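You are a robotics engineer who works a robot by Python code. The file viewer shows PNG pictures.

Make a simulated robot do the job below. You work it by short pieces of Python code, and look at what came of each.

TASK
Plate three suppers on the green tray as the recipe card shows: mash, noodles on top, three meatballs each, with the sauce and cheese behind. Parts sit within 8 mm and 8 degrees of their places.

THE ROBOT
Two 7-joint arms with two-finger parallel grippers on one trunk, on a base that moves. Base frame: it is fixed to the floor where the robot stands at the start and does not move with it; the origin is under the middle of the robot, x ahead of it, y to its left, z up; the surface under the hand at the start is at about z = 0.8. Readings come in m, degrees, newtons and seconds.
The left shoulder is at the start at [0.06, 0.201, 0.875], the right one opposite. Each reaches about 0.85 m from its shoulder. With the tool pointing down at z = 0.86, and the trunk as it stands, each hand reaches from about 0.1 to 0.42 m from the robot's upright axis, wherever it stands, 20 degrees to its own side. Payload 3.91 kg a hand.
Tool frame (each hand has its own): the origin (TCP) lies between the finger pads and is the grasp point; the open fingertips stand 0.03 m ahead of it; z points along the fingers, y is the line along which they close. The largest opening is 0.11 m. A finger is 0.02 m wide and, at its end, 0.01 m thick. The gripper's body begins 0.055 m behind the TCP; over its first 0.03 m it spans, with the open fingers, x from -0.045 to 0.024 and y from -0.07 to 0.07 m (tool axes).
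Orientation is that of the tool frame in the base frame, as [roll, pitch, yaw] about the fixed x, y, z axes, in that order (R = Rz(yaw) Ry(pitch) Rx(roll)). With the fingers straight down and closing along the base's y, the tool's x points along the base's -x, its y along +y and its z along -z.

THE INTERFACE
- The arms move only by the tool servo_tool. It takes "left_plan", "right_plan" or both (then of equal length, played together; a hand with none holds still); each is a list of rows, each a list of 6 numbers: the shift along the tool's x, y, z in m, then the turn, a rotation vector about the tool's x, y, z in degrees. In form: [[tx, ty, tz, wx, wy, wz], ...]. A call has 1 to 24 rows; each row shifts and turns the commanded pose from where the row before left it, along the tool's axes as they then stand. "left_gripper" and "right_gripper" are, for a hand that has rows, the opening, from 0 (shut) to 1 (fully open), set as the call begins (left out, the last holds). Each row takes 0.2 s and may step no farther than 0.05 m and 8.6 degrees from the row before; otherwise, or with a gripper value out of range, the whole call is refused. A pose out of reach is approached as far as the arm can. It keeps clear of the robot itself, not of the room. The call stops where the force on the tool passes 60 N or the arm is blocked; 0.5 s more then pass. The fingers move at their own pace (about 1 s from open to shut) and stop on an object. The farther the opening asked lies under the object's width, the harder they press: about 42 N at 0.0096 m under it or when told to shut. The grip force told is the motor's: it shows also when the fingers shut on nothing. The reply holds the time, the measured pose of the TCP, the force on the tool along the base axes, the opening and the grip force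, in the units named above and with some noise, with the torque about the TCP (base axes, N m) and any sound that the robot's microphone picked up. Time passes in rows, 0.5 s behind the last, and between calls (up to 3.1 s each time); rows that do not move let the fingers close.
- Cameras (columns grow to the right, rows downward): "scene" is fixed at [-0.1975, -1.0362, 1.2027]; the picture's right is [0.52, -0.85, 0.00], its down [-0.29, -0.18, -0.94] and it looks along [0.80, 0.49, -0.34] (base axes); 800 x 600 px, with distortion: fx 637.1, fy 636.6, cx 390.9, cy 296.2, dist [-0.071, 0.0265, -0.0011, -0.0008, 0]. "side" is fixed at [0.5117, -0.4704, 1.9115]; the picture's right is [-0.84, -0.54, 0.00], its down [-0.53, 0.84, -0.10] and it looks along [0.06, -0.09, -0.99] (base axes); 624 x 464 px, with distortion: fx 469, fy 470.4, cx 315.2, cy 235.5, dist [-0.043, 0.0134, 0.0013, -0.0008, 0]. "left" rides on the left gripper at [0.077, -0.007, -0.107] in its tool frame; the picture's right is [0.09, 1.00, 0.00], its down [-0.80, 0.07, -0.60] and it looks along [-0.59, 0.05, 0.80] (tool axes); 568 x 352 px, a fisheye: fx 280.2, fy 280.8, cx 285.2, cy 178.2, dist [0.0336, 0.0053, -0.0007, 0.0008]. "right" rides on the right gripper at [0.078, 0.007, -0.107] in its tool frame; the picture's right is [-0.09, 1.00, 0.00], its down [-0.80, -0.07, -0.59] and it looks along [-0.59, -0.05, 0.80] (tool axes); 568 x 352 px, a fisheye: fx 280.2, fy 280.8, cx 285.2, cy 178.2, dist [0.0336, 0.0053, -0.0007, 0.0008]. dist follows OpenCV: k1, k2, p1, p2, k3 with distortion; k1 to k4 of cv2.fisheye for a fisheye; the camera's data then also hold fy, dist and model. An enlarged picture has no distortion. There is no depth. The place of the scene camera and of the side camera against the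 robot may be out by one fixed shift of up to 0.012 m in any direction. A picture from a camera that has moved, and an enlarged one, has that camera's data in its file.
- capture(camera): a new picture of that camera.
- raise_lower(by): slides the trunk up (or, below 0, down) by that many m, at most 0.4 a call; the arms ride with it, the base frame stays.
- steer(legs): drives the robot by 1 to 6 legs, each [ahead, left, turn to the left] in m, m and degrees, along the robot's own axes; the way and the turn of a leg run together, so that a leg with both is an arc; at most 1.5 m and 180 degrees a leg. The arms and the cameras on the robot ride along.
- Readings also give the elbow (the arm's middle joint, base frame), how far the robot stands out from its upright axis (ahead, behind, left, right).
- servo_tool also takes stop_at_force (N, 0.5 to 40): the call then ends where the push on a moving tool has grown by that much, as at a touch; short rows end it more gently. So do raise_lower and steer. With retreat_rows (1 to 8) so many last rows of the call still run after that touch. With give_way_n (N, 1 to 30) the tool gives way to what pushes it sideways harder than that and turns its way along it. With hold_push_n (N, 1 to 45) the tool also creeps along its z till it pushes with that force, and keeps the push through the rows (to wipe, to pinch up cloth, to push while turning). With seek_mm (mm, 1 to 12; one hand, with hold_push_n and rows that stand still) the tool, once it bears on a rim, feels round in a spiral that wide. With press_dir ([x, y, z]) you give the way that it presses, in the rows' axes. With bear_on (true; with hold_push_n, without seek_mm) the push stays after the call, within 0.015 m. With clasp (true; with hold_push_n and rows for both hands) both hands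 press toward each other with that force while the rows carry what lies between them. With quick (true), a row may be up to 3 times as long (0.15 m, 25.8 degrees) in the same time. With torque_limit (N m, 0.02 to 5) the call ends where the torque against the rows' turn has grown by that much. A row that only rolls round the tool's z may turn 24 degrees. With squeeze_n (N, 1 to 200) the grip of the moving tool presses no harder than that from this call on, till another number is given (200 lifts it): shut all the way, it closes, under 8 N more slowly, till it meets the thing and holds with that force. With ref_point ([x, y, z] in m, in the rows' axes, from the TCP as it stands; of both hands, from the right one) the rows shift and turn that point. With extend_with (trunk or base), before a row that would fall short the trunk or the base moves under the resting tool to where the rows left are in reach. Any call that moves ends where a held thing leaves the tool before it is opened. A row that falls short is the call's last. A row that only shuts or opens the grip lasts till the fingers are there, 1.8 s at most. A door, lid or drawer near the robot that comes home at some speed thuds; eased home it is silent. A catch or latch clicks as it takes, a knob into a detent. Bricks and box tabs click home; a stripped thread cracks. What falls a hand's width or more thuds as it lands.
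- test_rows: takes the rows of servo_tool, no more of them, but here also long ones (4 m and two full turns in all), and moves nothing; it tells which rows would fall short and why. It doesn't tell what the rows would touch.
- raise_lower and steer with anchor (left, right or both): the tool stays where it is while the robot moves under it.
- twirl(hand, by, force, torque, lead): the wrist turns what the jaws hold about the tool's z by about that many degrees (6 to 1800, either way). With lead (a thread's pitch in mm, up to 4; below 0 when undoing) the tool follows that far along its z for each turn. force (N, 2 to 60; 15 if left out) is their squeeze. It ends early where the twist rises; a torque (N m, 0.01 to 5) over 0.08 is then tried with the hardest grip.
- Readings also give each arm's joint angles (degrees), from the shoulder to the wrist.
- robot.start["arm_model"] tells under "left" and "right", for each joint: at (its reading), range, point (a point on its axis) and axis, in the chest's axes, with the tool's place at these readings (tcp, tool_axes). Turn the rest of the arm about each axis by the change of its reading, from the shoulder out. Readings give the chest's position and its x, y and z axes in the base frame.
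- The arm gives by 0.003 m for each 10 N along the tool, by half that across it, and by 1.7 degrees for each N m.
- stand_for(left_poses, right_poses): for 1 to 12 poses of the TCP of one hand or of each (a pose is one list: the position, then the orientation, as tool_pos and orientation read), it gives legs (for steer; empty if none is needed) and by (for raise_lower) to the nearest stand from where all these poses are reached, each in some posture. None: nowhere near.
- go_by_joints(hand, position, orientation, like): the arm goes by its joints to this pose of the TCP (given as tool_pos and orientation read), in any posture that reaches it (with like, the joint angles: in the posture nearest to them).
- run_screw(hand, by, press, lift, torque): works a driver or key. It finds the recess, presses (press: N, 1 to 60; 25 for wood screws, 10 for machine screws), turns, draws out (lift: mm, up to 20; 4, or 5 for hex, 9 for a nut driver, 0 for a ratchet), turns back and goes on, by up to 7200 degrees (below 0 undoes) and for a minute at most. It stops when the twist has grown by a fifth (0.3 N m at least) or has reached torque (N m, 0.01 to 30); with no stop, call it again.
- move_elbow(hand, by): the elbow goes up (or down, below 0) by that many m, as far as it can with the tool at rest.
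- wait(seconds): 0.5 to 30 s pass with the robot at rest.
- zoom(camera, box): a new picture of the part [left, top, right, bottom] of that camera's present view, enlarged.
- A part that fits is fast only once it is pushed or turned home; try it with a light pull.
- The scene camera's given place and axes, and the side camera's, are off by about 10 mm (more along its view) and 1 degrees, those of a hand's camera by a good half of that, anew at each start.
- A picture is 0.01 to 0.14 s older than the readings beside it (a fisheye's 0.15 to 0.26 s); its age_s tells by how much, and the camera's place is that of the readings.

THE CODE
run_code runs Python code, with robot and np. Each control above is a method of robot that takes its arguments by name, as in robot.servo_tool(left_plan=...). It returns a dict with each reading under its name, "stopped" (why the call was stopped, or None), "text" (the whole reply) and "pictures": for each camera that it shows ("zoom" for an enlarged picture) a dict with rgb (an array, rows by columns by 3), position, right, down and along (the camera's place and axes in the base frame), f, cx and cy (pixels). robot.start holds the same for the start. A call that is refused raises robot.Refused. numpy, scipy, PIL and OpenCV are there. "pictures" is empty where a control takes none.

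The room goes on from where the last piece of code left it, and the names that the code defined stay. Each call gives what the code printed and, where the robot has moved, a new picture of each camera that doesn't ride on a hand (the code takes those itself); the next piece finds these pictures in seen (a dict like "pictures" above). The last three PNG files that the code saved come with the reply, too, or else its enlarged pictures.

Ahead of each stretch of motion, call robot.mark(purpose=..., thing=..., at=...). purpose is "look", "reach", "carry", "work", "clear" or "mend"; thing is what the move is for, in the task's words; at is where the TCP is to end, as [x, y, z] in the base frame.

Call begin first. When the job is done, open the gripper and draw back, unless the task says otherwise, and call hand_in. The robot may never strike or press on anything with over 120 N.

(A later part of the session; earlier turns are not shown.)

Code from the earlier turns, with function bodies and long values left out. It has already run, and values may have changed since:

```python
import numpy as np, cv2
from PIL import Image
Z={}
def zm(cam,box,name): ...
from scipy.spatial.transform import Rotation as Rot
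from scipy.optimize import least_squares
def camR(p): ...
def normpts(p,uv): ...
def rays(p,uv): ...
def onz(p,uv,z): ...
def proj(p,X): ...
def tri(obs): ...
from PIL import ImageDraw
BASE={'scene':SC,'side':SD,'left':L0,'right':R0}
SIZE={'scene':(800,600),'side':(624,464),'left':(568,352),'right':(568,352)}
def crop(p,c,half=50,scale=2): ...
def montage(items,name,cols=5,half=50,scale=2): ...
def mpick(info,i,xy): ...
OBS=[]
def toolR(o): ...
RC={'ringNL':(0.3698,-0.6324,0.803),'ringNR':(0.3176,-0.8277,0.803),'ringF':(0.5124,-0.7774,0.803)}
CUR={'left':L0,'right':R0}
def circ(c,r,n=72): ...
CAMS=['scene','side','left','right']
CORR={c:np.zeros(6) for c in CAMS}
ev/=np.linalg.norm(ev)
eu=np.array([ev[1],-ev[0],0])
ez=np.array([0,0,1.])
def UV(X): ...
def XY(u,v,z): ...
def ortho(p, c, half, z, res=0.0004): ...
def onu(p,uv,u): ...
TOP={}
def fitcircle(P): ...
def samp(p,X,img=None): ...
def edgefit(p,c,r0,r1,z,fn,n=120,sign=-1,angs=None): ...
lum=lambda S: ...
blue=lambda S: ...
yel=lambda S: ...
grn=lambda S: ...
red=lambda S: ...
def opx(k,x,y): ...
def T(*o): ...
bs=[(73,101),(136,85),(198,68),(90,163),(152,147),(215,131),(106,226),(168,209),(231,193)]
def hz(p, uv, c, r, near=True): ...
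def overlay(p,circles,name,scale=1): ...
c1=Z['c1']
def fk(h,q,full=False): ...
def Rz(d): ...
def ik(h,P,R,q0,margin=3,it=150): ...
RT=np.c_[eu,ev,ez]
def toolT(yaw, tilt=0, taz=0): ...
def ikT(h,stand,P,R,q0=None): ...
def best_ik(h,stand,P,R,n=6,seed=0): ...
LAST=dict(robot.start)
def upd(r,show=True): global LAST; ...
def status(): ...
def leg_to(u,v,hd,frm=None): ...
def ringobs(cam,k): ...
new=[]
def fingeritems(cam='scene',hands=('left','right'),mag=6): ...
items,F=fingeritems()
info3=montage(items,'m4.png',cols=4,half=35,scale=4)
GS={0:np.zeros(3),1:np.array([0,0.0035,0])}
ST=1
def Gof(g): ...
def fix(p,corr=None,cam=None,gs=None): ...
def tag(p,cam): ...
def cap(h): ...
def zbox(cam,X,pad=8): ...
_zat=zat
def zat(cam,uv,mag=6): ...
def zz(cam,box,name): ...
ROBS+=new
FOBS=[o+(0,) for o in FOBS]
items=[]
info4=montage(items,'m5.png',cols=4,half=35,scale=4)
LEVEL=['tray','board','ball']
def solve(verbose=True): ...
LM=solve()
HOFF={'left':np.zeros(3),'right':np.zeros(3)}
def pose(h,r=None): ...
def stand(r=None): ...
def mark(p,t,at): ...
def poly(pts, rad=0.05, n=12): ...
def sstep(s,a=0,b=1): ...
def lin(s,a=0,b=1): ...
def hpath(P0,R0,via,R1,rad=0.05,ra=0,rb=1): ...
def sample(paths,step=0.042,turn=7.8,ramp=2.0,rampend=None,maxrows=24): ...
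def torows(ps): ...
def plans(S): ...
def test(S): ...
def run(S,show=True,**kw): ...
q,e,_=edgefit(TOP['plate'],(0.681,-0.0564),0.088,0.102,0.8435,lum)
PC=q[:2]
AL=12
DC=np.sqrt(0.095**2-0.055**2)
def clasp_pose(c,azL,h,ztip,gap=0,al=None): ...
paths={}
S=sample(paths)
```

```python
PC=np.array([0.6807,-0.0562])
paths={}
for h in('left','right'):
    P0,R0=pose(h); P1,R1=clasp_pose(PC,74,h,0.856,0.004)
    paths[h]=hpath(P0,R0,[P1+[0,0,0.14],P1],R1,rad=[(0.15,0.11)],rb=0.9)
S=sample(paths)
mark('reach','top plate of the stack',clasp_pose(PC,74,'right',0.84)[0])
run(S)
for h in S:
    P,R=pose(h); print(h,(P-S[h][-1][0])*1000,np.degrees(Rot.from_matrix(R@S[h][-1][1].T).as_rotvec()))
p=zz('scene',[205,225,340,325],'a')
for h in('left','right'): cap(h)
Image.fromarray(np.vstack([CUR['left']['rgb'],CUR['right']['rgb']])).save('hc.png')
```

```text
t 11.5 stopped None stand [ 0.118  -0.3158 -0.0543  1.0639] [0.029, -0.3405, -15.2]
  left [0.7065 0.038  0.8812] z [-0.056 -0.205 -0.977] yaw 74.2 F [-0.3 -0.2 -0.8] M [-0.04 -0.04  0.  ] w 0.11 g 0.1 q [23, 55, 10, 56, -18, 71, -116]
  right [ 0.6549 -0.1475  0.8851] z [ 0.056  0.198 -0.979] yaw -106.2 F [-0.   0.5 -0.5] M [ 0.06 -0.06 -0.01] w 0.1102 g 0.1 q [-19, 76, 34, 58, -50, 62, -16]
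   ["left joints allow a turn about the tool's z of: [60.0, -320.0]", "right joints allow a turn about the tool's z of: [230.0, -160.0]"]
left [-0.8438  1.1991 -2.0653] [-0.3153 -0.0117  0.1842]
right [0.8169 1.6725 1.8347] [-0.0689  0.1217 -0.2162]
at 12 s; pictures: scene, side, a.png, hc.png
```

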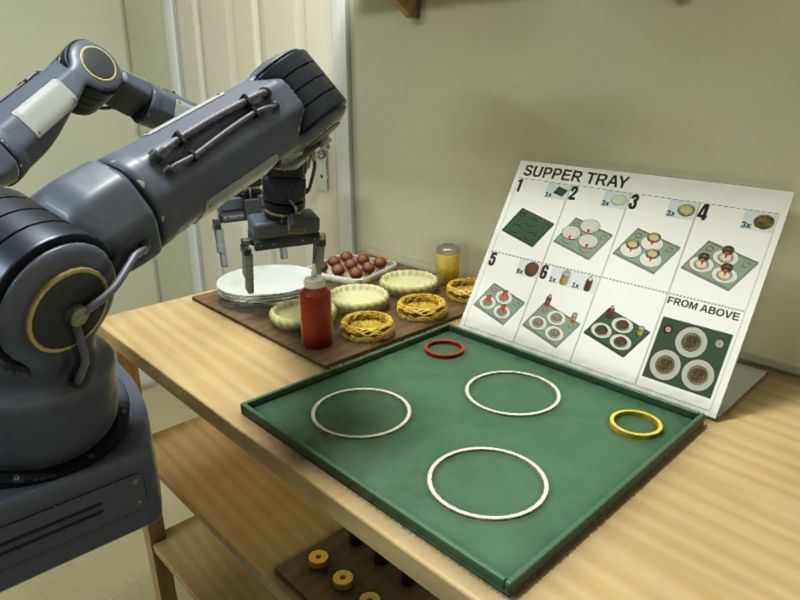

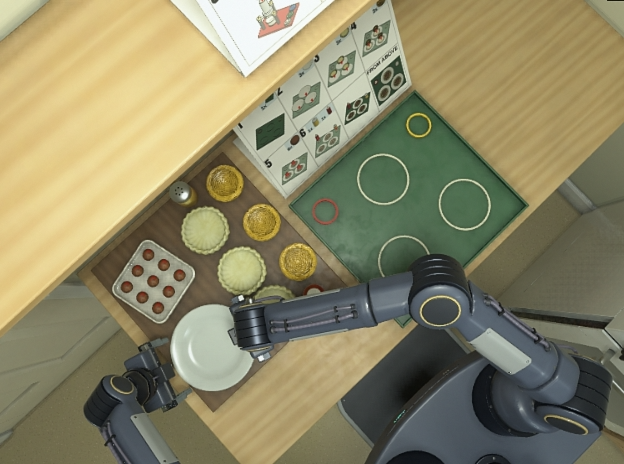

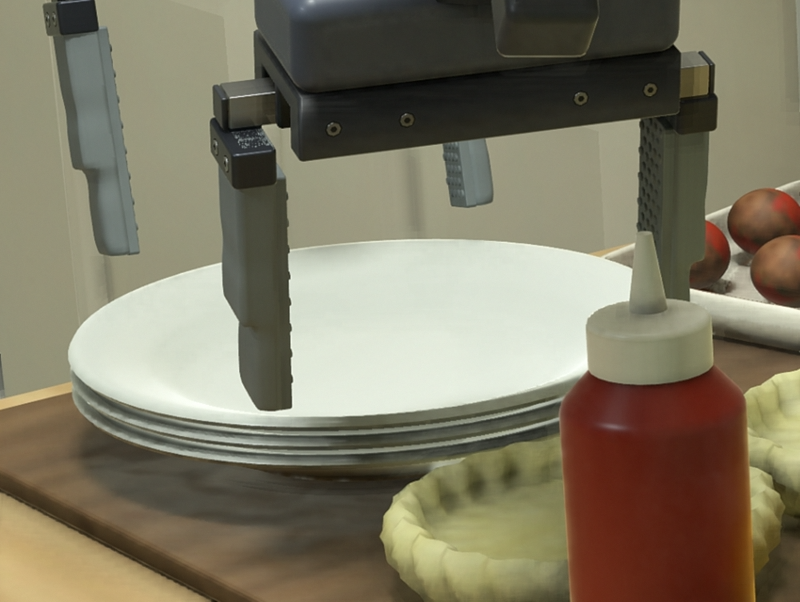

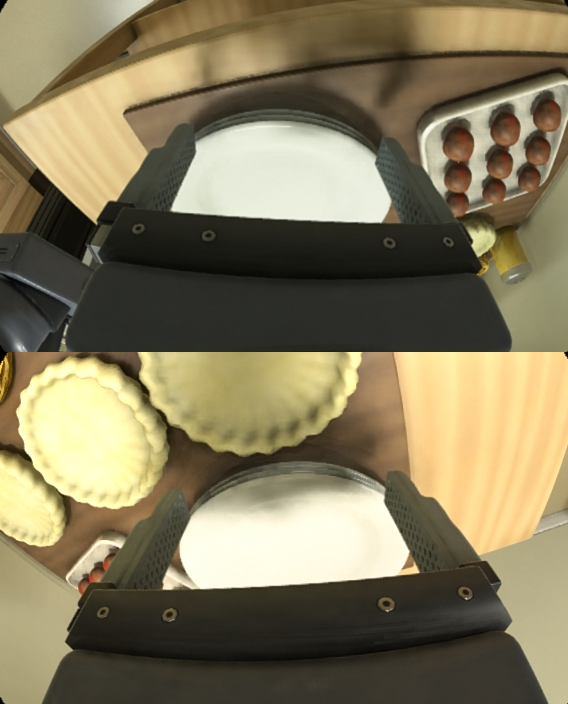

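```python
def rimpts(p,c,z,angs,r0=0.085,r1=0.103,thr=0.25):
    a=np.radians(angs); rr=np.arange(r0,r1,0.00005)
    U=c[0]+np.cos(a)[:,None]*rr; V=c[1]+np.sin(a)[:,None]*rr
    S,uv=samp(p,U[...,None]*eu+V[...,None]*ev+z*ez); g=S.mean(-1); out=[]
    for i in range(len(a)):
        if not((uv[i]>=0).all() and (uv[i,:,0]<p['rgb'].shape[1]-1).all() and (uv[i,:,1]<p['rgb'].shape[0]-1).all()): continue
        ref=np.median(g[i,:30])
        if ref<140: continue
        j=np.nonzero(g[i]<ref*(1-thr))[0]
        if len(j) and j[0]>30: out.append(uv[i,j[0]])
    return np.array(out)
def rimfit(obs,c,z,r=0.0948):
    def res(x):
        return np.concatenate([np.hypot(*(UV(onz(fix(p),uv,x[2]))[:,:2]-x[:2]).T)-r for p,uv in obs])
    f=least_squares(res,[c[0],c[1],z],loss='cauchy',f_scale=0.0003,x_scale=0.001); return f.x,f.fun
def handrim(h,c,z,azL,show=None):
    a=azL if h=='left' else azL-180
    p=tag(robot.zoom(camera=h,box=[150,70,420,250])['pictures']['zoom'],h)
    uv=rimpts(p,c,z,np.r_[a+np.arange(-30,31,1.5),a+np.arange(50,110,2),a-np.arange(50,110,2)])
    x,e=rimfit([(p,uv)],c,z); ok=np.abs(e)<0.0005
    print(h,'rim',x.round(4),'n',ok.sum(),'/',len(e),'rms',e[ok].std().round(5))
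    im=Image.fromarray(p['rgb']); d=ImageDraw.Draw(im)
    for (u,v),o in zip(uv,ok): d.ellipse([u-1,v-1,u+1,v+1],fill='red' if o else 'blue')
    return x,im
ims=[]
for h in('left','right'):
    x,im=handrim(h,PC,0.8435,74); ims.append(np.array(im))
Image.fromarray(np.hstack(ims)).save('hr.png')
items,F=fingeritems(); info5=montage(items,'m6.png',cols=4,half=35,scale=4)
r=robot.capture(camera='scene'); print(r.keys(),r['text'])
```

```text
left rim [ 0.6786 -0.0539  0.8417] n 39 / 79 rms 0.00018
right rim [ 0.6814 -0.0478  0.8409] n 36 / 49 rms 0.00021
dict_keys(['stopped', 'text', 'taken', 'pictures']) taken
at 12 s; pictures: hr.png, m6.png
```

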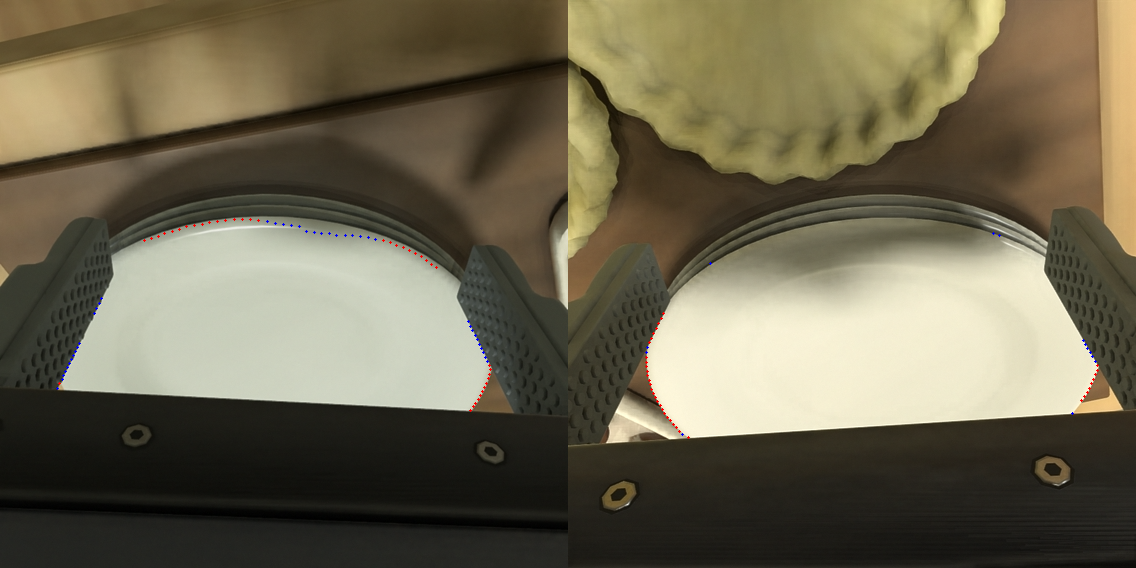

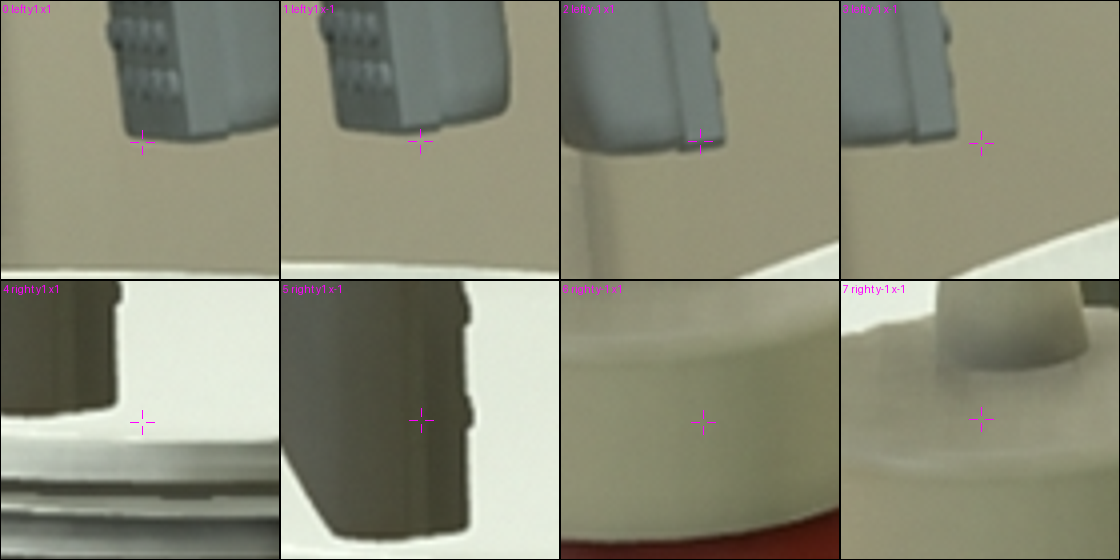

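```python
RHO=0.0016; RPL=0.095
def raydist(q,uv,c,r):
    # signed clearance of each ray from the horizontal circle (centre c, radius r); >0 outside
    d=UV(rays(q,uv)); o=UV(q['position']); t=(c[2]-o[2])/d[:,2]; W=o+d*t[:,None]
    a=np.arctan2(W[:,1]-c[1],W[:,0]-c[0])
    for _ in range(4):
        C=np.c_[c[0]+r*np.cos(a),c[1]+r*np.sin(a),np.full(len(a),c[2])]; Tn=np.c_[-np.sin(a),np.cos(a),0*a]
        e=(C-o)-((C-o)*d).sum(1)[:,None]*d; Tp=Tn-(Tn*d).sum(1)[:,None]*d
        a=a-(e*Tp).sum(1)/(Tp*Tp).sum(1)/r
    return np.linalg.norm(e,axis=1)*np.sign(np.hypot(W[:,0]-c[0],W[:,1]-c[1])-r)
def rimedge(p,c,angs,w=0.004,ming=0.8):
    a=np.radians(angs); rr=np.arange(RPL-w,RPL+w,0.00005)
    U=c[0]+np.cos(a)[:,None]*rr; V=c[1]+np.sin(a)[:,None]*rr
    S,uv=samp(p,U[...,None]*eu+V[...,None]*ev+c[2]*ez); g=cv2.GaussianBlur(np.log(S.mean(-1)+10),(15,1),3); d=-np.gradient(g,axis=1); out=[]
    for i in range(len(a)):
        if not((uv[i]>=0).all() and (uv[i,:,0]<p['rgb'].shape[1]-1).all() and (uv[i,:,1]<p['rgb'].shape[0]-1).all()): continue
        j=d[i,5:-5].argmax()+5
        if d[i,j]*100>ming: out.append(uv[i,j])
    return np.array(out).reshape(-1,2)
def handrim(h,c,azL,sides=True,w=0.004):
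    a=azL if h=='left' else azL-180; obs=[]; ims=[]
    for angs in [a+np.arange(-28,29,1.5)]+([a+np.arange(68,105,1.5),a-np.arange(68,105,1.5)] if sides else []):
        X=np.array([XY(c[0]+RPL*np.cos(t),c[1]+RPL*np.sin(t),c[2]) for t in np.radians(angs)])
        p=zbox(h,X,10); uv=rimedge(p,c,angs,w); obs.append((p,uv))
    res=lambda x:np.concatenate([raydist(fix(p),uv,x,RPL-RHO)-RHO for p,uv in obs if len(uv)])
    f=least_squares(res,np.array(c),loss='cauchy',f_scale=0.0002,x_scale=0.001); ok=np.abs(f.fun)<0.0004
    print(h,'rim',f.x.round(4),'n',ok.sum(),'/',len(ok),'rms',f.fun[ok].std().round(5)); k=0
    for p,uv in obs:
        im=Image.fromarray(p['rgb']); d=ImageDraw.Draw(im)
        for (u,v) in uv: d.ellipse([u-1.5,v-1.5,u+1.5,v+1.5],fill='red' if ok[k] else 'blue'); k+=1
        ims.append(np.array(im.resize((400,400))))
    return f.x,np.hstack(ims)
ims=[]
for h in('left','right'):
    x,im=handrim(h,(*PC,0.8432),74); ims.append(im)
Image.fromarray(np.vstack(ims)).save('hr.png')
```

```text
left rim [ 0.6787 -0.0582  0.84  ] n 29 / 70 rms 0.00015
right rim [ 0.6799 -0.0529  0.8405] n 41 / 86 rms 0.00019
at 12 s; pictures: hr.png
```

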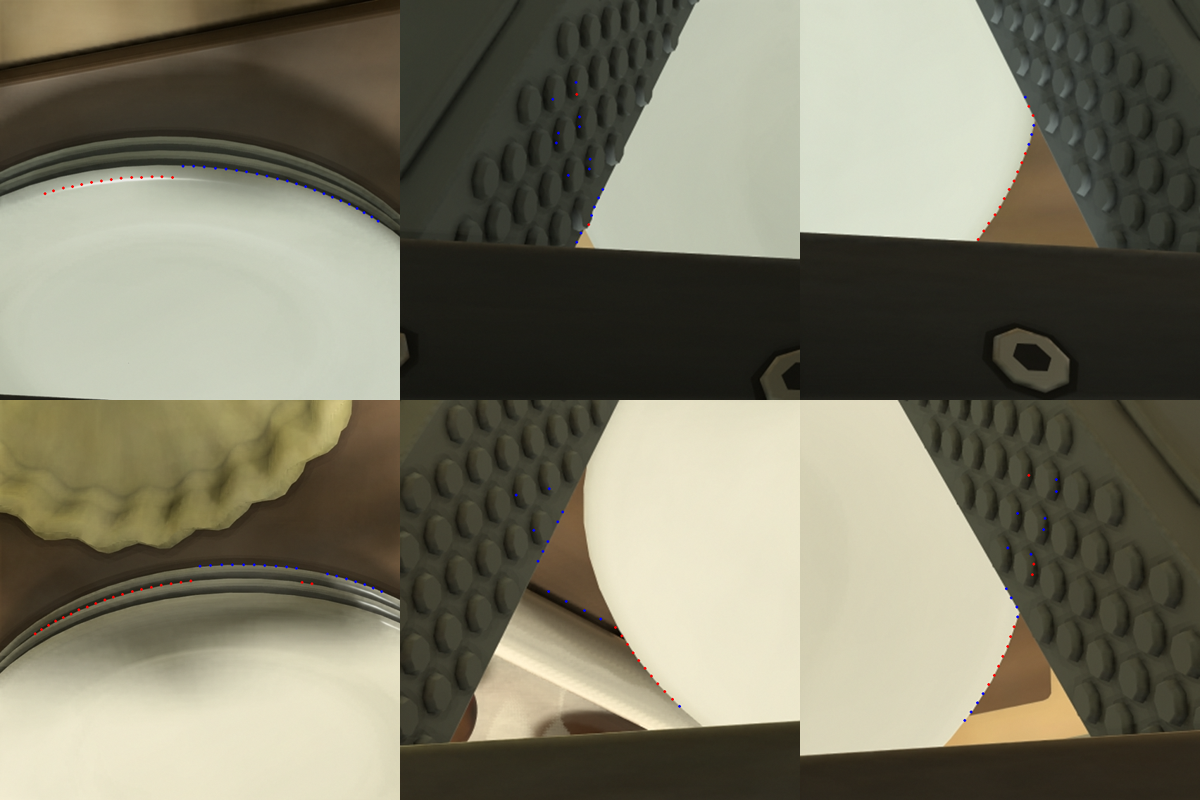

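```python
for h in('left','right'):
    for i in range(3):
        p=cap(h); P=np.array(LAST[h+'_tool_pos']); R=toolR(LAST[h+'_orientation'])
        print(h,p['position'],R.T@(p['position']-P),R.T@p['along'],p['age_s'])
    P=np.array(robot.start[h+'_tool_pos']); R=toolR(robot.start[h+'_orientation']); p=BASE[h]
    print(' start',R.T@(p['position']-P),R.T@p['along'])
def rimedge(p,c,angs,w=0.004,ming=0.8,minb=0):
    a=np.radians(angs); rr=np.arange(RPL-w-0.0006,RPL+w+0.0006,0.00005)
    U=c[0]+np.cos(a)[:,None]*rr; V=c[1]+np.sin(a)[:,None]*rr
    S,uv=samp(p,U[...,None]*eu+V[...,None]*ev+c[2]*ez); g=cv2.GaussianBlur(np.log(S.mean(-1)+10),(15,1),3); d=-np.gradient(g,axis=1); out=[]
    for i in range(len(a)):
        if not((uv[i]>=0).all() and (uv[i,:,0]<p['rgb'].shape[1]-1).all() and (uv[i,:,1]<p['rgb'].shape[0]-1).all()): continue
        j=d[i,12:-12].argmax()+12
        if minb and not(S[i,j-10].mean()>minb and S[i,j+10,0]>S[i,j+10,1]+3): continue
        if d[i,j]*100>ming: out.append(uv[i,j])
    return np.array(out).reshape(-1,2)
def handrim(h,c,azL,w=0.0018,ws=0.005,zfix=None):
    a=azL if h=='left' else azL-180; obs=[]; ims=[]
    for k,angs in enumerate([a+np.arange(-28,29,1.5),a+np.arange(45,110,1.),a-np.arange(45,110,1.)]):
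        X=np.array([XY(c[0]+RPL*np.cos(t),c[1]+RPL*np.sin(t),c[2]) for t in np.radians(angs)])
        p=zbox(h,X,10); uv=rimedge(p,c,angs,ws if k else w,minb=150 if k else 0); obs.append((p,uv))
    res=lambda x:np.r_[np.concatenate([raydist(fix(p),uv,x,RPL-RHO)-RHO for p,uv in obs if len(uv)]),0 if zfix is None else (x[2]-zfix)*30]
    f=least_squares(res,np.array(c) if zfix is None else np.r_[c[:2],zfix],loss='cauchy',f_scale=0.0002,x_scale=0.001); ok=np.abs(f.fun)<0.0004
    print(h,'rim',f.x.round(4),'n',ok.sum(),'/',len(ok),'rms',f.fun[ok].std().round(5)); k=0
    for p,uv in obs:
        im=Image.fromarray(p['rgb']); d=ImageDraw.Draw(im)
        for (u,v) in uv: d.ellipse([u-1.5,v-1.5,u+1.5,v+1.5],fill='red' if ok[k] else 'blue'); k+=1
        ims.append(np.array(im.resize((400,400))))
    return f.x,np.hstack(ims),obs
ims=[];RO={}
for h,c in(('left',(0.679,-0.054,0.8425)),('right',(0.6805,-0.0505,0.843))):
    x,im,RO[h]=handrim(h,c,74); ims.append(im)
Image.fromarray(np.vstack(ims)).save('hr.png')
```

```text
left [ 0.7364 -0.0625  0.9704] [ 0.0763 -0.0075 -0.1079] [-0.5925  0.052   0.804 ] 0.178
left [ 0.7364 -0.0625  0.9704] [ 0.0763 -0.0075 -0.1079] [-0.5925  0.052   0.804 ] 0.178
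left [ 0.7364 -0.0625  0.9704] [ 0.0763 -0.0075 -0.1079] [-0.5925  0.052   0.804 ] 0.178
 start [ 0.0783 -0.0063 -0.1078] [-0.5928  0.0515  0.8037]
right [ 0.5379 -0.3938  0.974 ] [ 0.0758  0.0083 -0.1068] [-0.5938 -0.0529  0.8029] 0.238
right [ 0.5379 -0.3938  0.974 ] [ 0.0758  0.0083 -0.1068] [-0.5938 -0.0529  0.8029] 0.238
right [ 0.5379 -0.3938  0.974 ] [ 0.0758  0.0083 -0.1068] [-0.5938 -0.0529  0.8029] 0.238
 start [ 0.0781  0.0078 -0.1077] [-0.5937 -0.053   0.803 ]
left rim [ 0.6793 -0.0544  0.8402] n 58 / 58 rms 7e-05
right rim [ 0.6811 -0.0486  0.8402] n 103 / 103 rms 0.0001
at 12 s; pictures: hr.png
```

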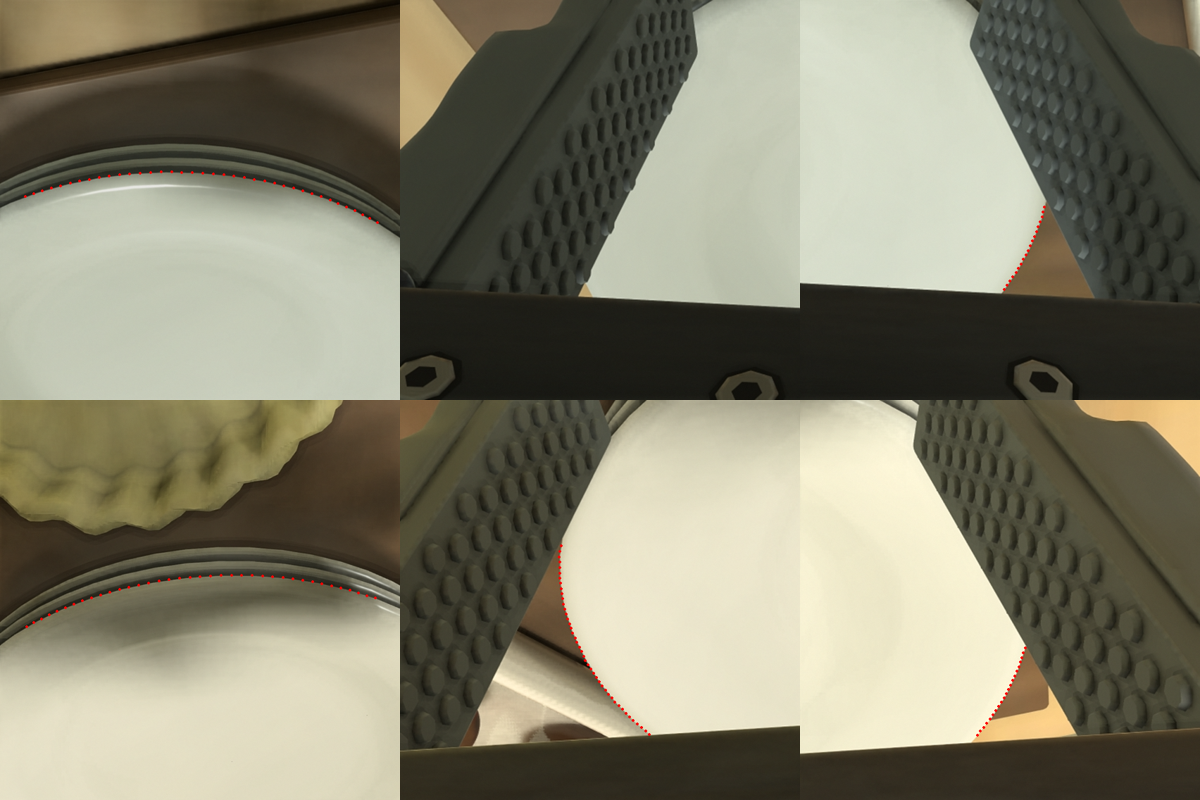

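```python
def mount(h):
    p=BASE[h]; P=np.array(robot.start[h+'_tool_pos']); R=toolR(robot.start[h+'_orientation'])
    return R.T@(p['position']-P),camR(p)@R
MNT={h:mount(h) for h in('left','right')}
def campose(h,p=None):
    p=p or CUR[h]; c,M=MNT[h]; R=camR(p).T@M; P=p['position']-R@c; A,b=Gof(GS[p['st']])
    return RT.T@(A@P+b),RT.T@A@R
def drawfingers(d,p,P,R,w,col,scale=1):
    for sy in(1,-1):
        pts=[RT@(P+R@[sx*0.0095,sy*(w/2+0.0004),z]) for sx,z in((1,0.0),(1,0.03),(-1,0.03),(-1,0.0))]
        uv=(proj(fix(p),pts)+0.5)*scale-0.5; d.line([tuple(x) for x in uv],fill=col)
p=Z['a']; im=Image.fromarray(p['rgb']).resize((1600,1204),Image.BICUBIC); d=ImageDraw.Draw(im)
for h in('left','right'):
    print(h,pose(h)[0],campose(h)[0],np.degrees(Rot.from_matrix(campose(h)[1]@pose(h)[1].T).as_rotvec()))
    drawfingers(d,p,*pose(h),0.11,'red',2); drawfingers(d,p,*campose(h),0.11,'cyan',2)
for c,col in(((0.6807,-0.0562,0.8432),'red'),((0.680,-0.0515,0.8432),'blue')):
    for x,y in (proj(fix(p),circ(XY(*c),0.095,180))+0.5)*2-0.5: d.ellipse([x-1,y-1,x+1,y+1],fill=col)
im.crop((80,300,1300,960)).save('ov1.png')
# landmarks seen by the hand cameras
items=[]
for h,ks in(('left',['boardNL','ball0','ball6','ball8','cheese']),('right',['ball2','ball8'])):
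    for k in ks:
        p=zat(h,proj(fix(CUR[h]),LM[k])[0],4); items.append((k+' '+h,p,proj(fix(p),LM[k])[0]))
info6=montage(items,'m7.png',cols=4,half=140,scale=1)
```

```text
left [0.7065 0.038  0.8812] [0.7049 0.0365 0.8817] [0.0298 0.0191 0.0572]
right [ 0.6549 -0.1475  0.8851] [ 0.655  -0.1451  0.8848] [ 0.0333  0.0777 -0.0669]
at 12 s; pictures: ov1.png, m7.png
```

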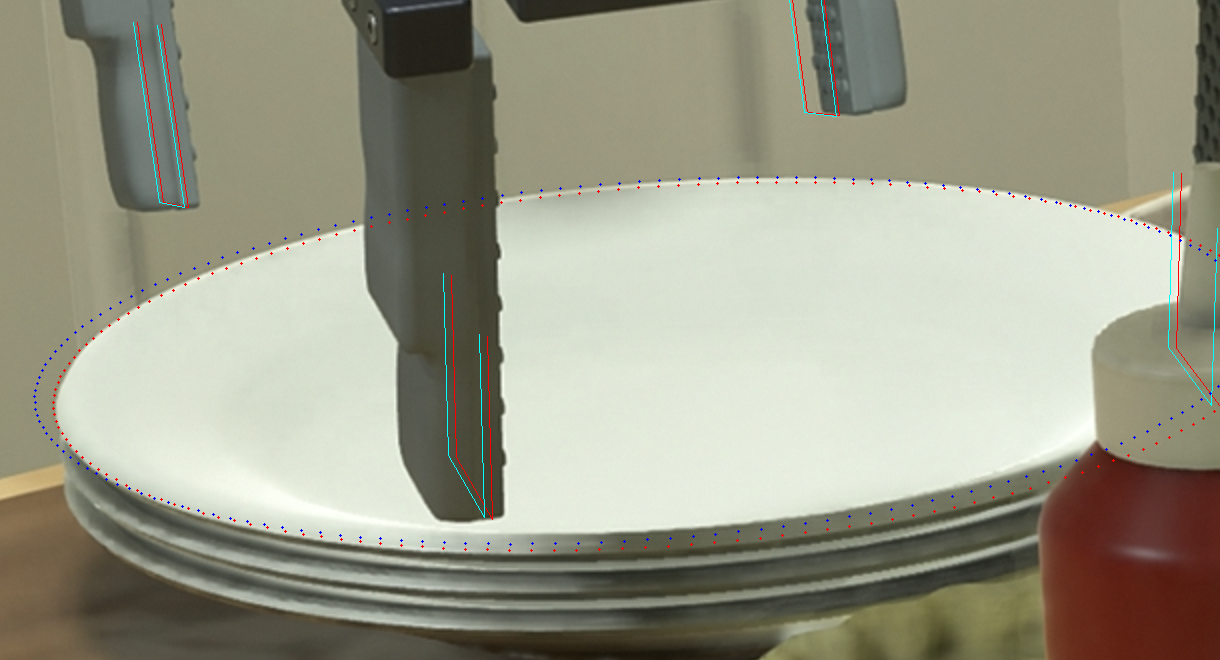

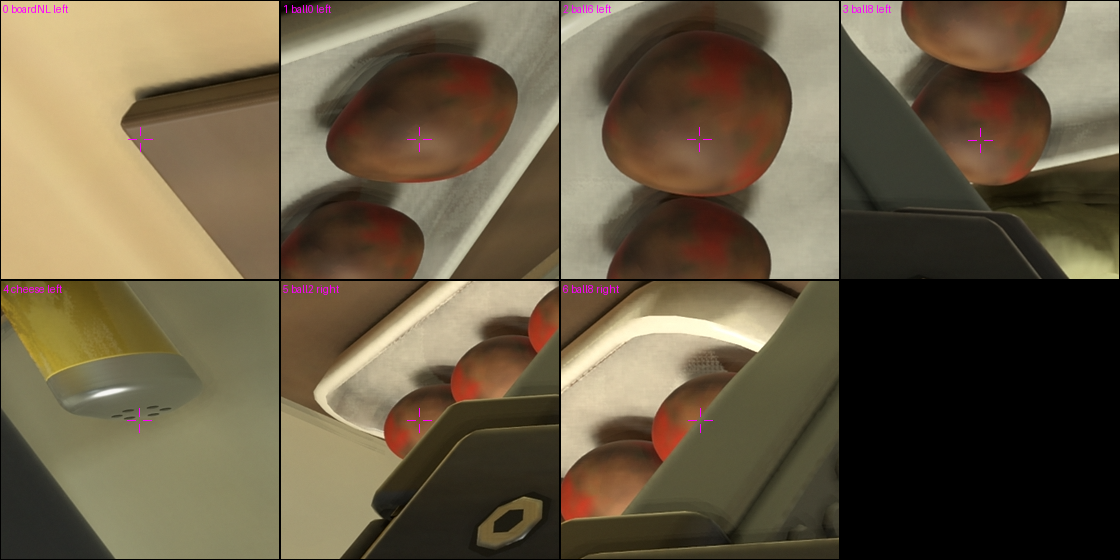

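```python
# treat every distinct arm pose as its own small offset, to see the pattern of the errors
import copy
OB2=[(k,p,uv,(p['cam'],p.get('st',0))) for k,p,uv in OBS]
RO2=[(k,p,uv,(p['cam'],p.get('st',0))) for k,p,uv in ROBS]
for i,xy in[(0,(123,124)),(4,(141,412))]:
    p,uv=mpick(info6,i,xy); OB2.append((info6[i][0].split()[0],p,uv,('left',2)))
for i,xy in[(1,(421,119)),(2,(697,113)),(3,(981,128))]:
    p,uv=mpick(info6,i,xy); OB2.append((info6[i][0].split()[0],p,uv,('left',2)))
PL2=[(p,uv,(h,2)) for h in RO for p,uv in RO[h] if len(uv)]
q,e,uvp=edgefit(TOP['plate'],(0.681,-0.0564),0.088,0.102,0.8435,lum,angs=np.arange(-20,200,5)); PL2.append((TOP['plate'],uvp,('side',0)))
pa=Z['c1']; uvs=rimedge(pa,(*PC,0.8435),np.r_[np.arange(-10,150,4.)],0.006); PL2.append((pa,uvs,('scene',0))); print(len(uvs))
# fingers: tool pose taken from the hand camera's data
def rawcam(h,p):
    c,M=MNT[h]; R=camR(p).T@M; return p['position']-R@c,R
camp={('left',0):BASE['left'],('right',0):BASE['right'],('left',1):new[0][1],('right',1):new[-1][1],('left',2):CUR['left'],('right',2):CUR['right']}
FO2=[]
for p,uv,P,R,sx,sy,s in FOBS:
    h=min(('left','right'),key=lambda h:np.linalg.norm(rawcam(h,camp[h,s])[0]-P)); FO2.append((p,uv,(h,s),sx,sy))
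    if p['cam']=='scene' and sx==1 and sy==1: print(h,s,'cam-reading',(rawcam(h,camp[h,s])[0]-P)*1000)
for i,xy in[(0,(126,136)),(1,(400,134)),(3,(958,137)),(4,(118,409)),(5,(469,533))]:
    p,uv=mpick(info5,i,xy); P,R,sx,sy=F[i]; h='left' if i<4 else 'right'
    if i==4: continue
    FO2.append((p,uv,(h,2),sx,sy))
for h in('left','right'): print(h,2,'cam-reading',(rawcam(h,camp[h,2])[0]-LAST[h+'_tool_pos'])*1000)
```

```text
40
left 0 cam-reading [-0.  0.  0.]
right 0 cam-reading [-0.  0.  0.]
left 1 cam-reading [-0.1199 -0.7283 -0.4302]
right 1 cam-reading [ 1.2139  1.8315 -1.195 ]
left 2 cam-reading [-1.9213 -1.064   0.5441]
right 2 cam-reading [ 0.8142  2.3245 -0.3415]
at 12 s; pictures: none, as the robot has not moved
```

```python
FO2=FO2[:-1]; p,uv=mpick(info5,4,(118,409)); FO2.append((p,uv,('right',2),1,1))
POSES=list(camp)
def fix2(p,key,corr,off):
    c=corr[key[0]]; R=camR(p); q=dict(p); pos=np.array(p['position'])+R.T@c[:3]; Rn=Rot.from_rotvec(c[3:]).as_matrix()@R
    if key in off:
        o=off[key]; P,_=rawcam(key[0],camp[key]); A=Rot.from_rotvec(o[3:]).as_matrix(); pos=P+A@(pos-P)+o[:3]; Rn=Rn@A.T
    q['position']=pos; q['right'],q['down'],q['along']=Rn; return q
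def solve2(st=0.002,sr=0.002,verbose=True):
    keys=sorted({o[0] for o in OB2}); rk=list(RC); n0=24+6*len(POSES)
    x0=np.r_[np.concatenate([CORR[c] for c in CAMS]),np.zeros(6*len(POSES)),np.array([LM[k] for k in keys]).ravel(),np.array([LM[k][:2] for k in rk]).ravel(),*PC,0.8432,0.095,0.8097,0.0595,0.0095,0.0553,0.03]
    def res(x,verbose=False):
        corr={c:x[6*i:6*i+6] for i,c in enumerate(CAMS)}; off={k:x[24+6*i:30+6*i] for i,k in enumerate(POSES)}
        X=x[n0:n0+3*len(keys)].reshape(-1,3); rc=x[n0+3*len(keys):-9].reshape(-1,2); pl=x[-9:-5]; rz,rr,fx,fy,fz=x[-5:]
        out=[np.r_[o[:3]/st,o[3:]/sr] for o in off.values()]
        for c in CAMS:
            s=(0.012,0.015) if c in('scene','side') else (0.005,0.008); out+= [corr[c][:3]/s[0],corr[c][3:]/s[1]]
        for k,p,uv,key in OB2:
            q=fix2(p,key,corr,off); Xk=X[keys.index(k)]; d=np.linalg.norm(Xk-q['position'])
            e=(proj(q,Xk)[0]-uv)/p['f']*d*(rays(q,uv)[0]@q['along'])**1.5; out.append(e/0.0004)
            if verbose and np.abs(e).max()>0.0005: print(k,key,np.round(e*1000,2))
        for k,p,uv,key in RO2:
            W=onz(fix2(p,key,corr,off),uv,rz); e=np.hypot(*(W[:,:2]-rc[rk.index(k)]).T)-rr; out.append(e/0.0005)
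            if verbose: print(k,key,np.round(np.sqrt((e**2).mean())*1000,2),end='; ')
        for p,uv,key in PL2:
            e=raydist(fix2(p,key,corr,off),uv,pl[:3],pl[3]-RHO)-RHO; out.append(e/0.0006)
            if verbose: print('plate',key,np.round(np.sqrt((e**2).mean())*1000,2),end='; ')
        for p,uv,key,sx,sy in FO2:
            P,R=rawcam(key[0],camp[key]); o=off[key]; Xk=P+o[:3]+Rot.from_rotvec(o[3:]).as_matrix()@R@[sx*fx,sy*fy,fz]
            q=fix2(p,key if p['cam']!='scene' else('scene',0),corr,off); d=np.linalg.norm(Xk-q['position'])
            e=(proj(q,Xk)[0]-uv)/p['f']*d; out.append(e/(0.0003 if p['cam']=='scene' else 0.0002))
            if verbose and np.abs(e).max()>0.0004: print('finger',p['cam'],key,np.round(e*1000,2))
        out.append([(fx-0.01)/0.0005,(fy-0.0555)/0.0005,(fz-0.03)/0.0003])
        for grp in LEVEL:
            zz_=np.array([X[keys.index(k)][2] for k in keys if k.startswith(grp)]); out.append((zz_-zz_.mean())/0.0004)
        return np.concatenate(out)
    f=least_squares(res,x0,x_scale=0.001,loss='soft_l1',f_scale=2); res(f.x,verbose); print('\ncost',f.cost)
    corr={c:f.x[6*i:6*i+6] for i,c in enumerate(CAMS)}; off={k:f.x[24+6*i:30+6*i] for i,k in enumerate(POSES)}
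    for c in CAMS: print(c,(corr[c][:3]*1000).round(1),np.degrees(corr[c][3:]).round(2))
    for k,o in off.items(): print(k,(RT.T@o[:3]*1000).round(1),np.degrees(RT.T@o[3:]).round(2))
    L=dict(zip(keys,f.x[n0:n0+3*len(keys)].reshape(-1,3)))
    for k,c in zip(rk,f.x[n0+3*len(keys):-9].reshape(-1,2)): L[k]=np.r_[c,f.x[-5]]
    print(f.x[-9:]); print({k:UV(v).round(4).tolist() for k,v in L.items()})
    return corr,off,L,f.x[-9:-5]
A1=solve2(0.002,0.002)
A2=solve2(0.0002,0.0003,False)
```

```text
trayNL ('side', 0) [0.55 0.38]
trayNL ('right', 0) [-0.13  1.  ]
trayNR ('side', 0) [0.99 0.6 ]
trayNR ('right', 0) [0.29 0.99]
trayFR ('scene', 0) [-0.53  0.23]
trayFR ('side', 0) [ 0.09 -0.55]
ringNL ('scene', 0) 0.07; ringNL ('side', 0) 0.07; ringNL ('right', 0) 0.12; ringNR ('scene', 0) 0.06; ringNR ('side', 0) 0.07; ringNR ('right', 0) 0.05; ringF ('scene', 0) 0.04; ringF ('side', 0) 0.08; ringF ('right', 0) 0.05; ringNL ('left', 1) 0.15; ringNR ('left', 1) 0.04; ringF ('left', 1) 0.07; ringNL ('right', 1) 0.09; ringNR ('right', 1) 0.17; plate ('left', 2) 0.06; plate ('left', 2) 0.17; plate ('right', 2) 0.07; plate ('right', 2) 0.1; plate ('right', 2) 0.1; plate ('side', 0) 0.15; plate ('scene', 0) 0.56; finger scene ('right', 0) [-0.44  0.09]
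finger scene ('left', 2) [ 0.41 -0.08]

cost 58.264076099294286
scene [-3.1 -2.7  6.4] [-0.31  0.61 -0.38]
side [-5.   3.1  8.4] [-0.47  0.31 -0.37]
left [-2.9  1.6 -6.1] [-0.14 -0.09 -0.67]
right [-0.7 -0.2  7.4] [ 0.21 -0.12 -0.32]
('left', 0) [0.2 0.2 0.3] [ 0.01 -0.03 -0.06]
('right', 0) [-0.1 -0.9 -0. ] [-0.04 -0.03 -0.09]
('left', 1) [-0.3  2.4 -1.1] [-0.08  0.06  0.07]
('right', 1) [ 0. -0.  1.] [-0.02  0.05  0.16]
('left', 2) [ 0.7  0.6 -0.6] [-0.02 -0.03 -0.06]
('right', 2) [-0.7 -2.6  0.6] [ 0.01 -0.1   0.01]
[ 0.6816 -0.0563  0.8416  0.0948  0.8082  0.0596  0.0096  0.0558  0.03  ]
{'ball0': [0.9191, 0.0038, 0.8258], 'ball2': [0.9413, -0.0813, 0.8259], 'ball6': [0.8341, -0.0185, 0.8256], 'ball8': [0.8563, -0.1039, 0.8264], 'boardNL': [0.575, 0.0473, 0.8068], 'boardNR': [0.5748, -0.3695, 0.8071], 'cheese': [0.983, -0.2364, 0.8868], 'tip': [0.6121, -0.3009, 0.9381], 'trayFL': [0.8042, -0.4001, 0.8161], 'trayFR': [0.8046, -0.8131, 0.8159], 'trayNL': [0.4203, -0.4002, 0.8155], 'trayNR': [0.4204, -0.8133, 0.816], 'ringNL': [0.525, -0.507, 0.8082], 'ringNR': [0.5251, -0.7066, 0.8082], 'ringF': [0.7006, -0.6067, 0.8082]}

cost 121.37979759955687
scene [-2.9 -2.1  6.4] [-0.36  0.62 -0.38]
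side [-7.5  2.9  8.3] [-0.45  0.18 -0.36]
left [-3.   1.8 -6.4] [-0.17 -0.13 -0.63]
right [-0.6 -0.   6.3] [ 0.19 -0.09 -0.31]
('left', 0) [0.  0.  0.4] [ 0. -0. -0.]
('right', 0) [ 0.1 -0.6 -0.1] [-0.   -0.   -0.03]
('left', 1) [-0.5  2.  -0.7] [-0.    0.    0.01]
('right', 1) [-0.   0.1  0.4] [0.   0.01 0.03]
('left', 2) [ 0.1  0.2 -0.1] [ 0. -0. -0.]
('right', 2) [ 0.  -0.6 -0. ] [ 0. -0.  0.]
[ 0.6816 -0.0561  0.8425  0.0943  0.8084  0.0597  0.0096  0.0559  0.0297]
{'ball0': [0.9187, 0.0037, 0.8265], 'ball2': [0.9409, -0.0815, 0.8267], 'ball6': [0.8338, -0.0187, 0.8264], 'ball8': [0.856, -0.1039, 0.8271], 'boardNL': [0.5747, 0.0472, 0.8075], 'boardNR': [0.5748, -0.3693, 0.8075], 'cheese': [0.9828, -0.2362, 0.8873], 'tip': [0.6124, -0.3007, 0.9382], 'trayFL': [0.8042, -0.3999, 0.8164], 'trayFR': [0.8046, -0.813, 0.8162], 'trayNL': [0.4203, -0.4001, 0.8157], 'trayNR': [0.4202, -0.8134, 0.8163], 'ringNL': [0.5249, -0.507, 0.8084], 'ringNR': [0.525, -0.7066, 0.8084], 'ringF': [0.7006, -0.6065, 0.8084]}
at 12 s; pictures: none, as the robot has not moved
```

```python
CORR.update(A1[0]); LM=A1[2]; GS[1]=np.zeros(3); PC=A1[3][:2].copy(); ZE=A1[3][2]; RPL=0.0948
CMD={}
for h in('left','right'):
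    P,R=rawcam(h,camp[h,2]); o=A1[1][h,2]
    CMD[h]=(RT.T@(P+o[:3]),RT.T@Rot.from_rotvec(o[3:]).as_matrix()@R); print(h,CMD[h][0])
def run(S,show=True,**kw):
    pl=plans(S); n=len(next(iter(pl.values()))); assert n<=24,n
    r=upd(robot.servo_tool(**pl,**kw),show)
    for h in S:
        CMD[h]=S[h][-1]; P,R=pose(h)
        if show: print('   ',h,'reading-plan mm',((P-CMD[h][0])*1000).round(1),'deg',np.degrees(Rot.from_matrix(R@CMD[h][1].T).as_rotvec()).round(2))
    return r
DC=np.sqrt(RPL**2-0.055**2)
paths={}
for h in('left','right'):
    P1,R1=clasp_pose(PC,74,h,ZE-0.0035,0.003); P0,R0=CMD[h]; print(h,P1,(P1-P0)*1000)
    paths[h]=hpath(P0,R0,[P1+[0,0,0.009],P1],R1,rad=0.006)
S=sample(paths,step=0.006,ramp=1)
mark('reach','top plate of the stack',S['right'][-1][0])
run(S,stop_at_force=6)
p=zz('scene',[210,255,310,320],'a')
def hz2(p,uv,c,r): return hz(p,uv,c,r)
for h in('left','right'): cap(h)
im=Image.fromarray(p['rgb']); d=ImageDraw.Draw(im)
for h in('left','right'): drawfingers(d,p,*CMD[h],0.111,'red')
im.save('a.png')
```

```text
left [0.7073 0.0327 0.8812]
right [ 0.6556 -0.1519  0.8853]
left [0.708  0.0355 0.8654] [  0.696    2.7543 -15.7954]
right [ 0.6553 -0.1481  0.8654] [ -0.3314   3.77   -19.955 ]
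t 13.0 stopped None stand [ 0.1189 -0.3188 -0.1764  1.0639] [0.029, -0.3405, -15.2]
  left [0.7076 0.0357 0.8663] z [-0.063 -0.198 -0.978] yaw 73.7 F [0.4 0.8 0.3] M [ 0.02 -0.01  0.01] w 0.11 g 0.1 q [23, 56, 10, 56, -19, 70, -116]
  right [ 0.6551 -0.1501  0.8655] z [ 0.051  0.196 -0.979] yaw -105.7 F [-0.1 -0.   0.3] M [ 0.01  0.02 -0.01] w 0.1102 g 0.2 q [-19, 78, 34, 57, -50, 60, -17]
   ["left joints allow a turn about the tool's z of: [60.0, -320.0]", "right joints allow a turn about the tool's z of: [230.0, -160.0]"]
    left reading-plan mm [-0.3  0.2  0.9] deg [ 0.08  0.28 -0.32]
    right reading-plan mm [-0.2 -1.9  0.1] deg [-0.24  0.27  0.38]
at 13 s; pictures: scene, side, a.png
```

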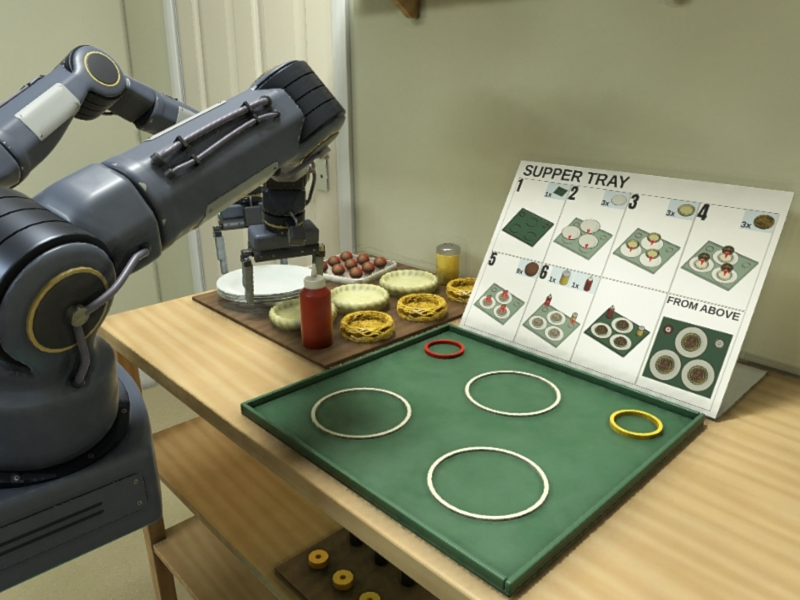

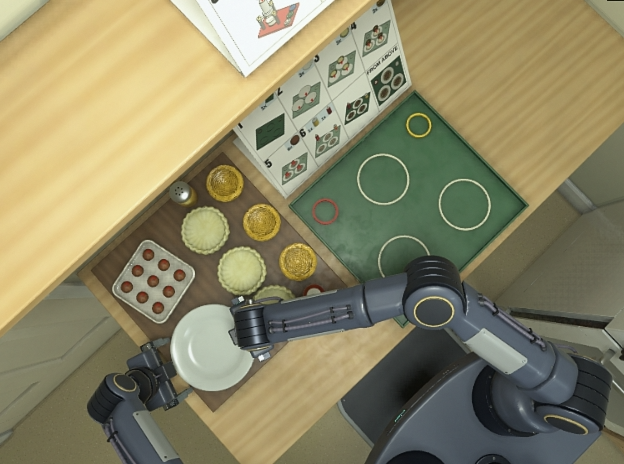

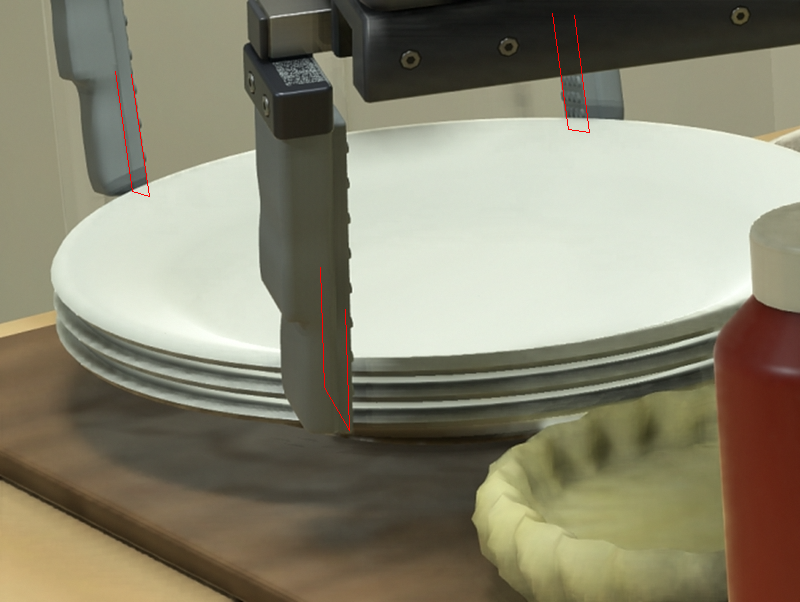

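```python
def asif(p,h,P,R):
    # the same picture, with the camera placed by a given tool pose (table frame)
    c,M=MNT[h]; Rb=RT@R; q=dict(p); q['position']=RT@P+Rb@c; q['right'],q['down'],q['along']=M@Rb.T; q['st']=0; return q
def best(h):
    # commanded position, measured orientation
    Rm=Rot.from_matrix([pose(h)[1],campose(h)[1]]).mean().as_matrix(); return CMD[h][0],Rm
_zbox=zbox
USE={}
def zbox(cam,X,pad=8):
    p=_zbox(cam,X,pad)
    return asif(p,cam,*USE[cam]) if cam in USE else p
def capb(h):
    USE.pop(h,None); cap(h); USE[h]=best(h); CUR[h+'raw']=CUR[h]; CUR[h]=asif(CUR[h],h,*USE[h]); return CUR[h]
ims=[]
for h in('left','right'):
    capb(h); x,im,RO[h]=handrim(h,(*PC,ZE),74); ims.append(im)
    x2,_,_=handrim(h,(*PC,ZE),74,zfix=ZE)
    P,R=USE[h]
    for sy in(1,-1):
        t=P+R@[-0.01,sy*0.055,0.03]; print('   tip: radial gap',round((np.linalg.norm(t[:2]-x2[:2])-RPL)*1000,1),'below edge',round((ZE-t[2])*1000,1))
Image.fromarray(np.vstack(ims)).save('hr.png')
def carry_paths(c0,az0,via,az1,ra=0.1,rb=0.6,rad=0.08):
    f=poly([c0]+list(via),rad); out={}
    for h in('left','right'):
        P0,R0=CMD[h]
        def g(s,P0=P0,R0=R0):
            A=Rz((az1-az0)*sstep(s,ra,rb)); return f(s)+A@(P0-np.array(c0)),A@R0
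        out[h]=g
    return out
RG={k:UV(LM[k]) for k in RC}; print(RG)
c0=np.array([*PC,ZE])
Sx=sample(carry_paths(c0,74,[c0+[0,0,0.035],(0.472,-0.06,ZE+0.035),(0.472,-0.58,ZE+0.035),(*RG['ringF'][:2],ZE+0.01)],90))
test(Sx)
```

```text
left rim [ 0.6818 -0.056   0.8406] n 47 / 47 rms 3e-05
left rim [ 0.6815 -0.055   0.8416] n 47 / 47 rms 0.00012
   tip: radial gap 0.8 below edge 3.7
   tip: radial gap 0.9 below edge 3.3
right rim [ 0.6812 -0.056   0.84  ] n 66 / 66 rms 7e-05
right rim [ 0.6798 -0.057   0.8416] n 54 / 66 rms 0.00022
   tip: radial gap 0.4 below edge 3.3
   tip: radial gap 1.6 below edge 3.8
{'ringNL': array([ 0.525 , -0.507 ,  0.8082]), 'ringNR': array([ 0.5251, -0.7066,  0.8082]), 'ringF': array([ 0.7006, -0.6067,  0.8082])}
25 rows: every row is in reach
at 13 s; pictures: scene, side, hr.png
```

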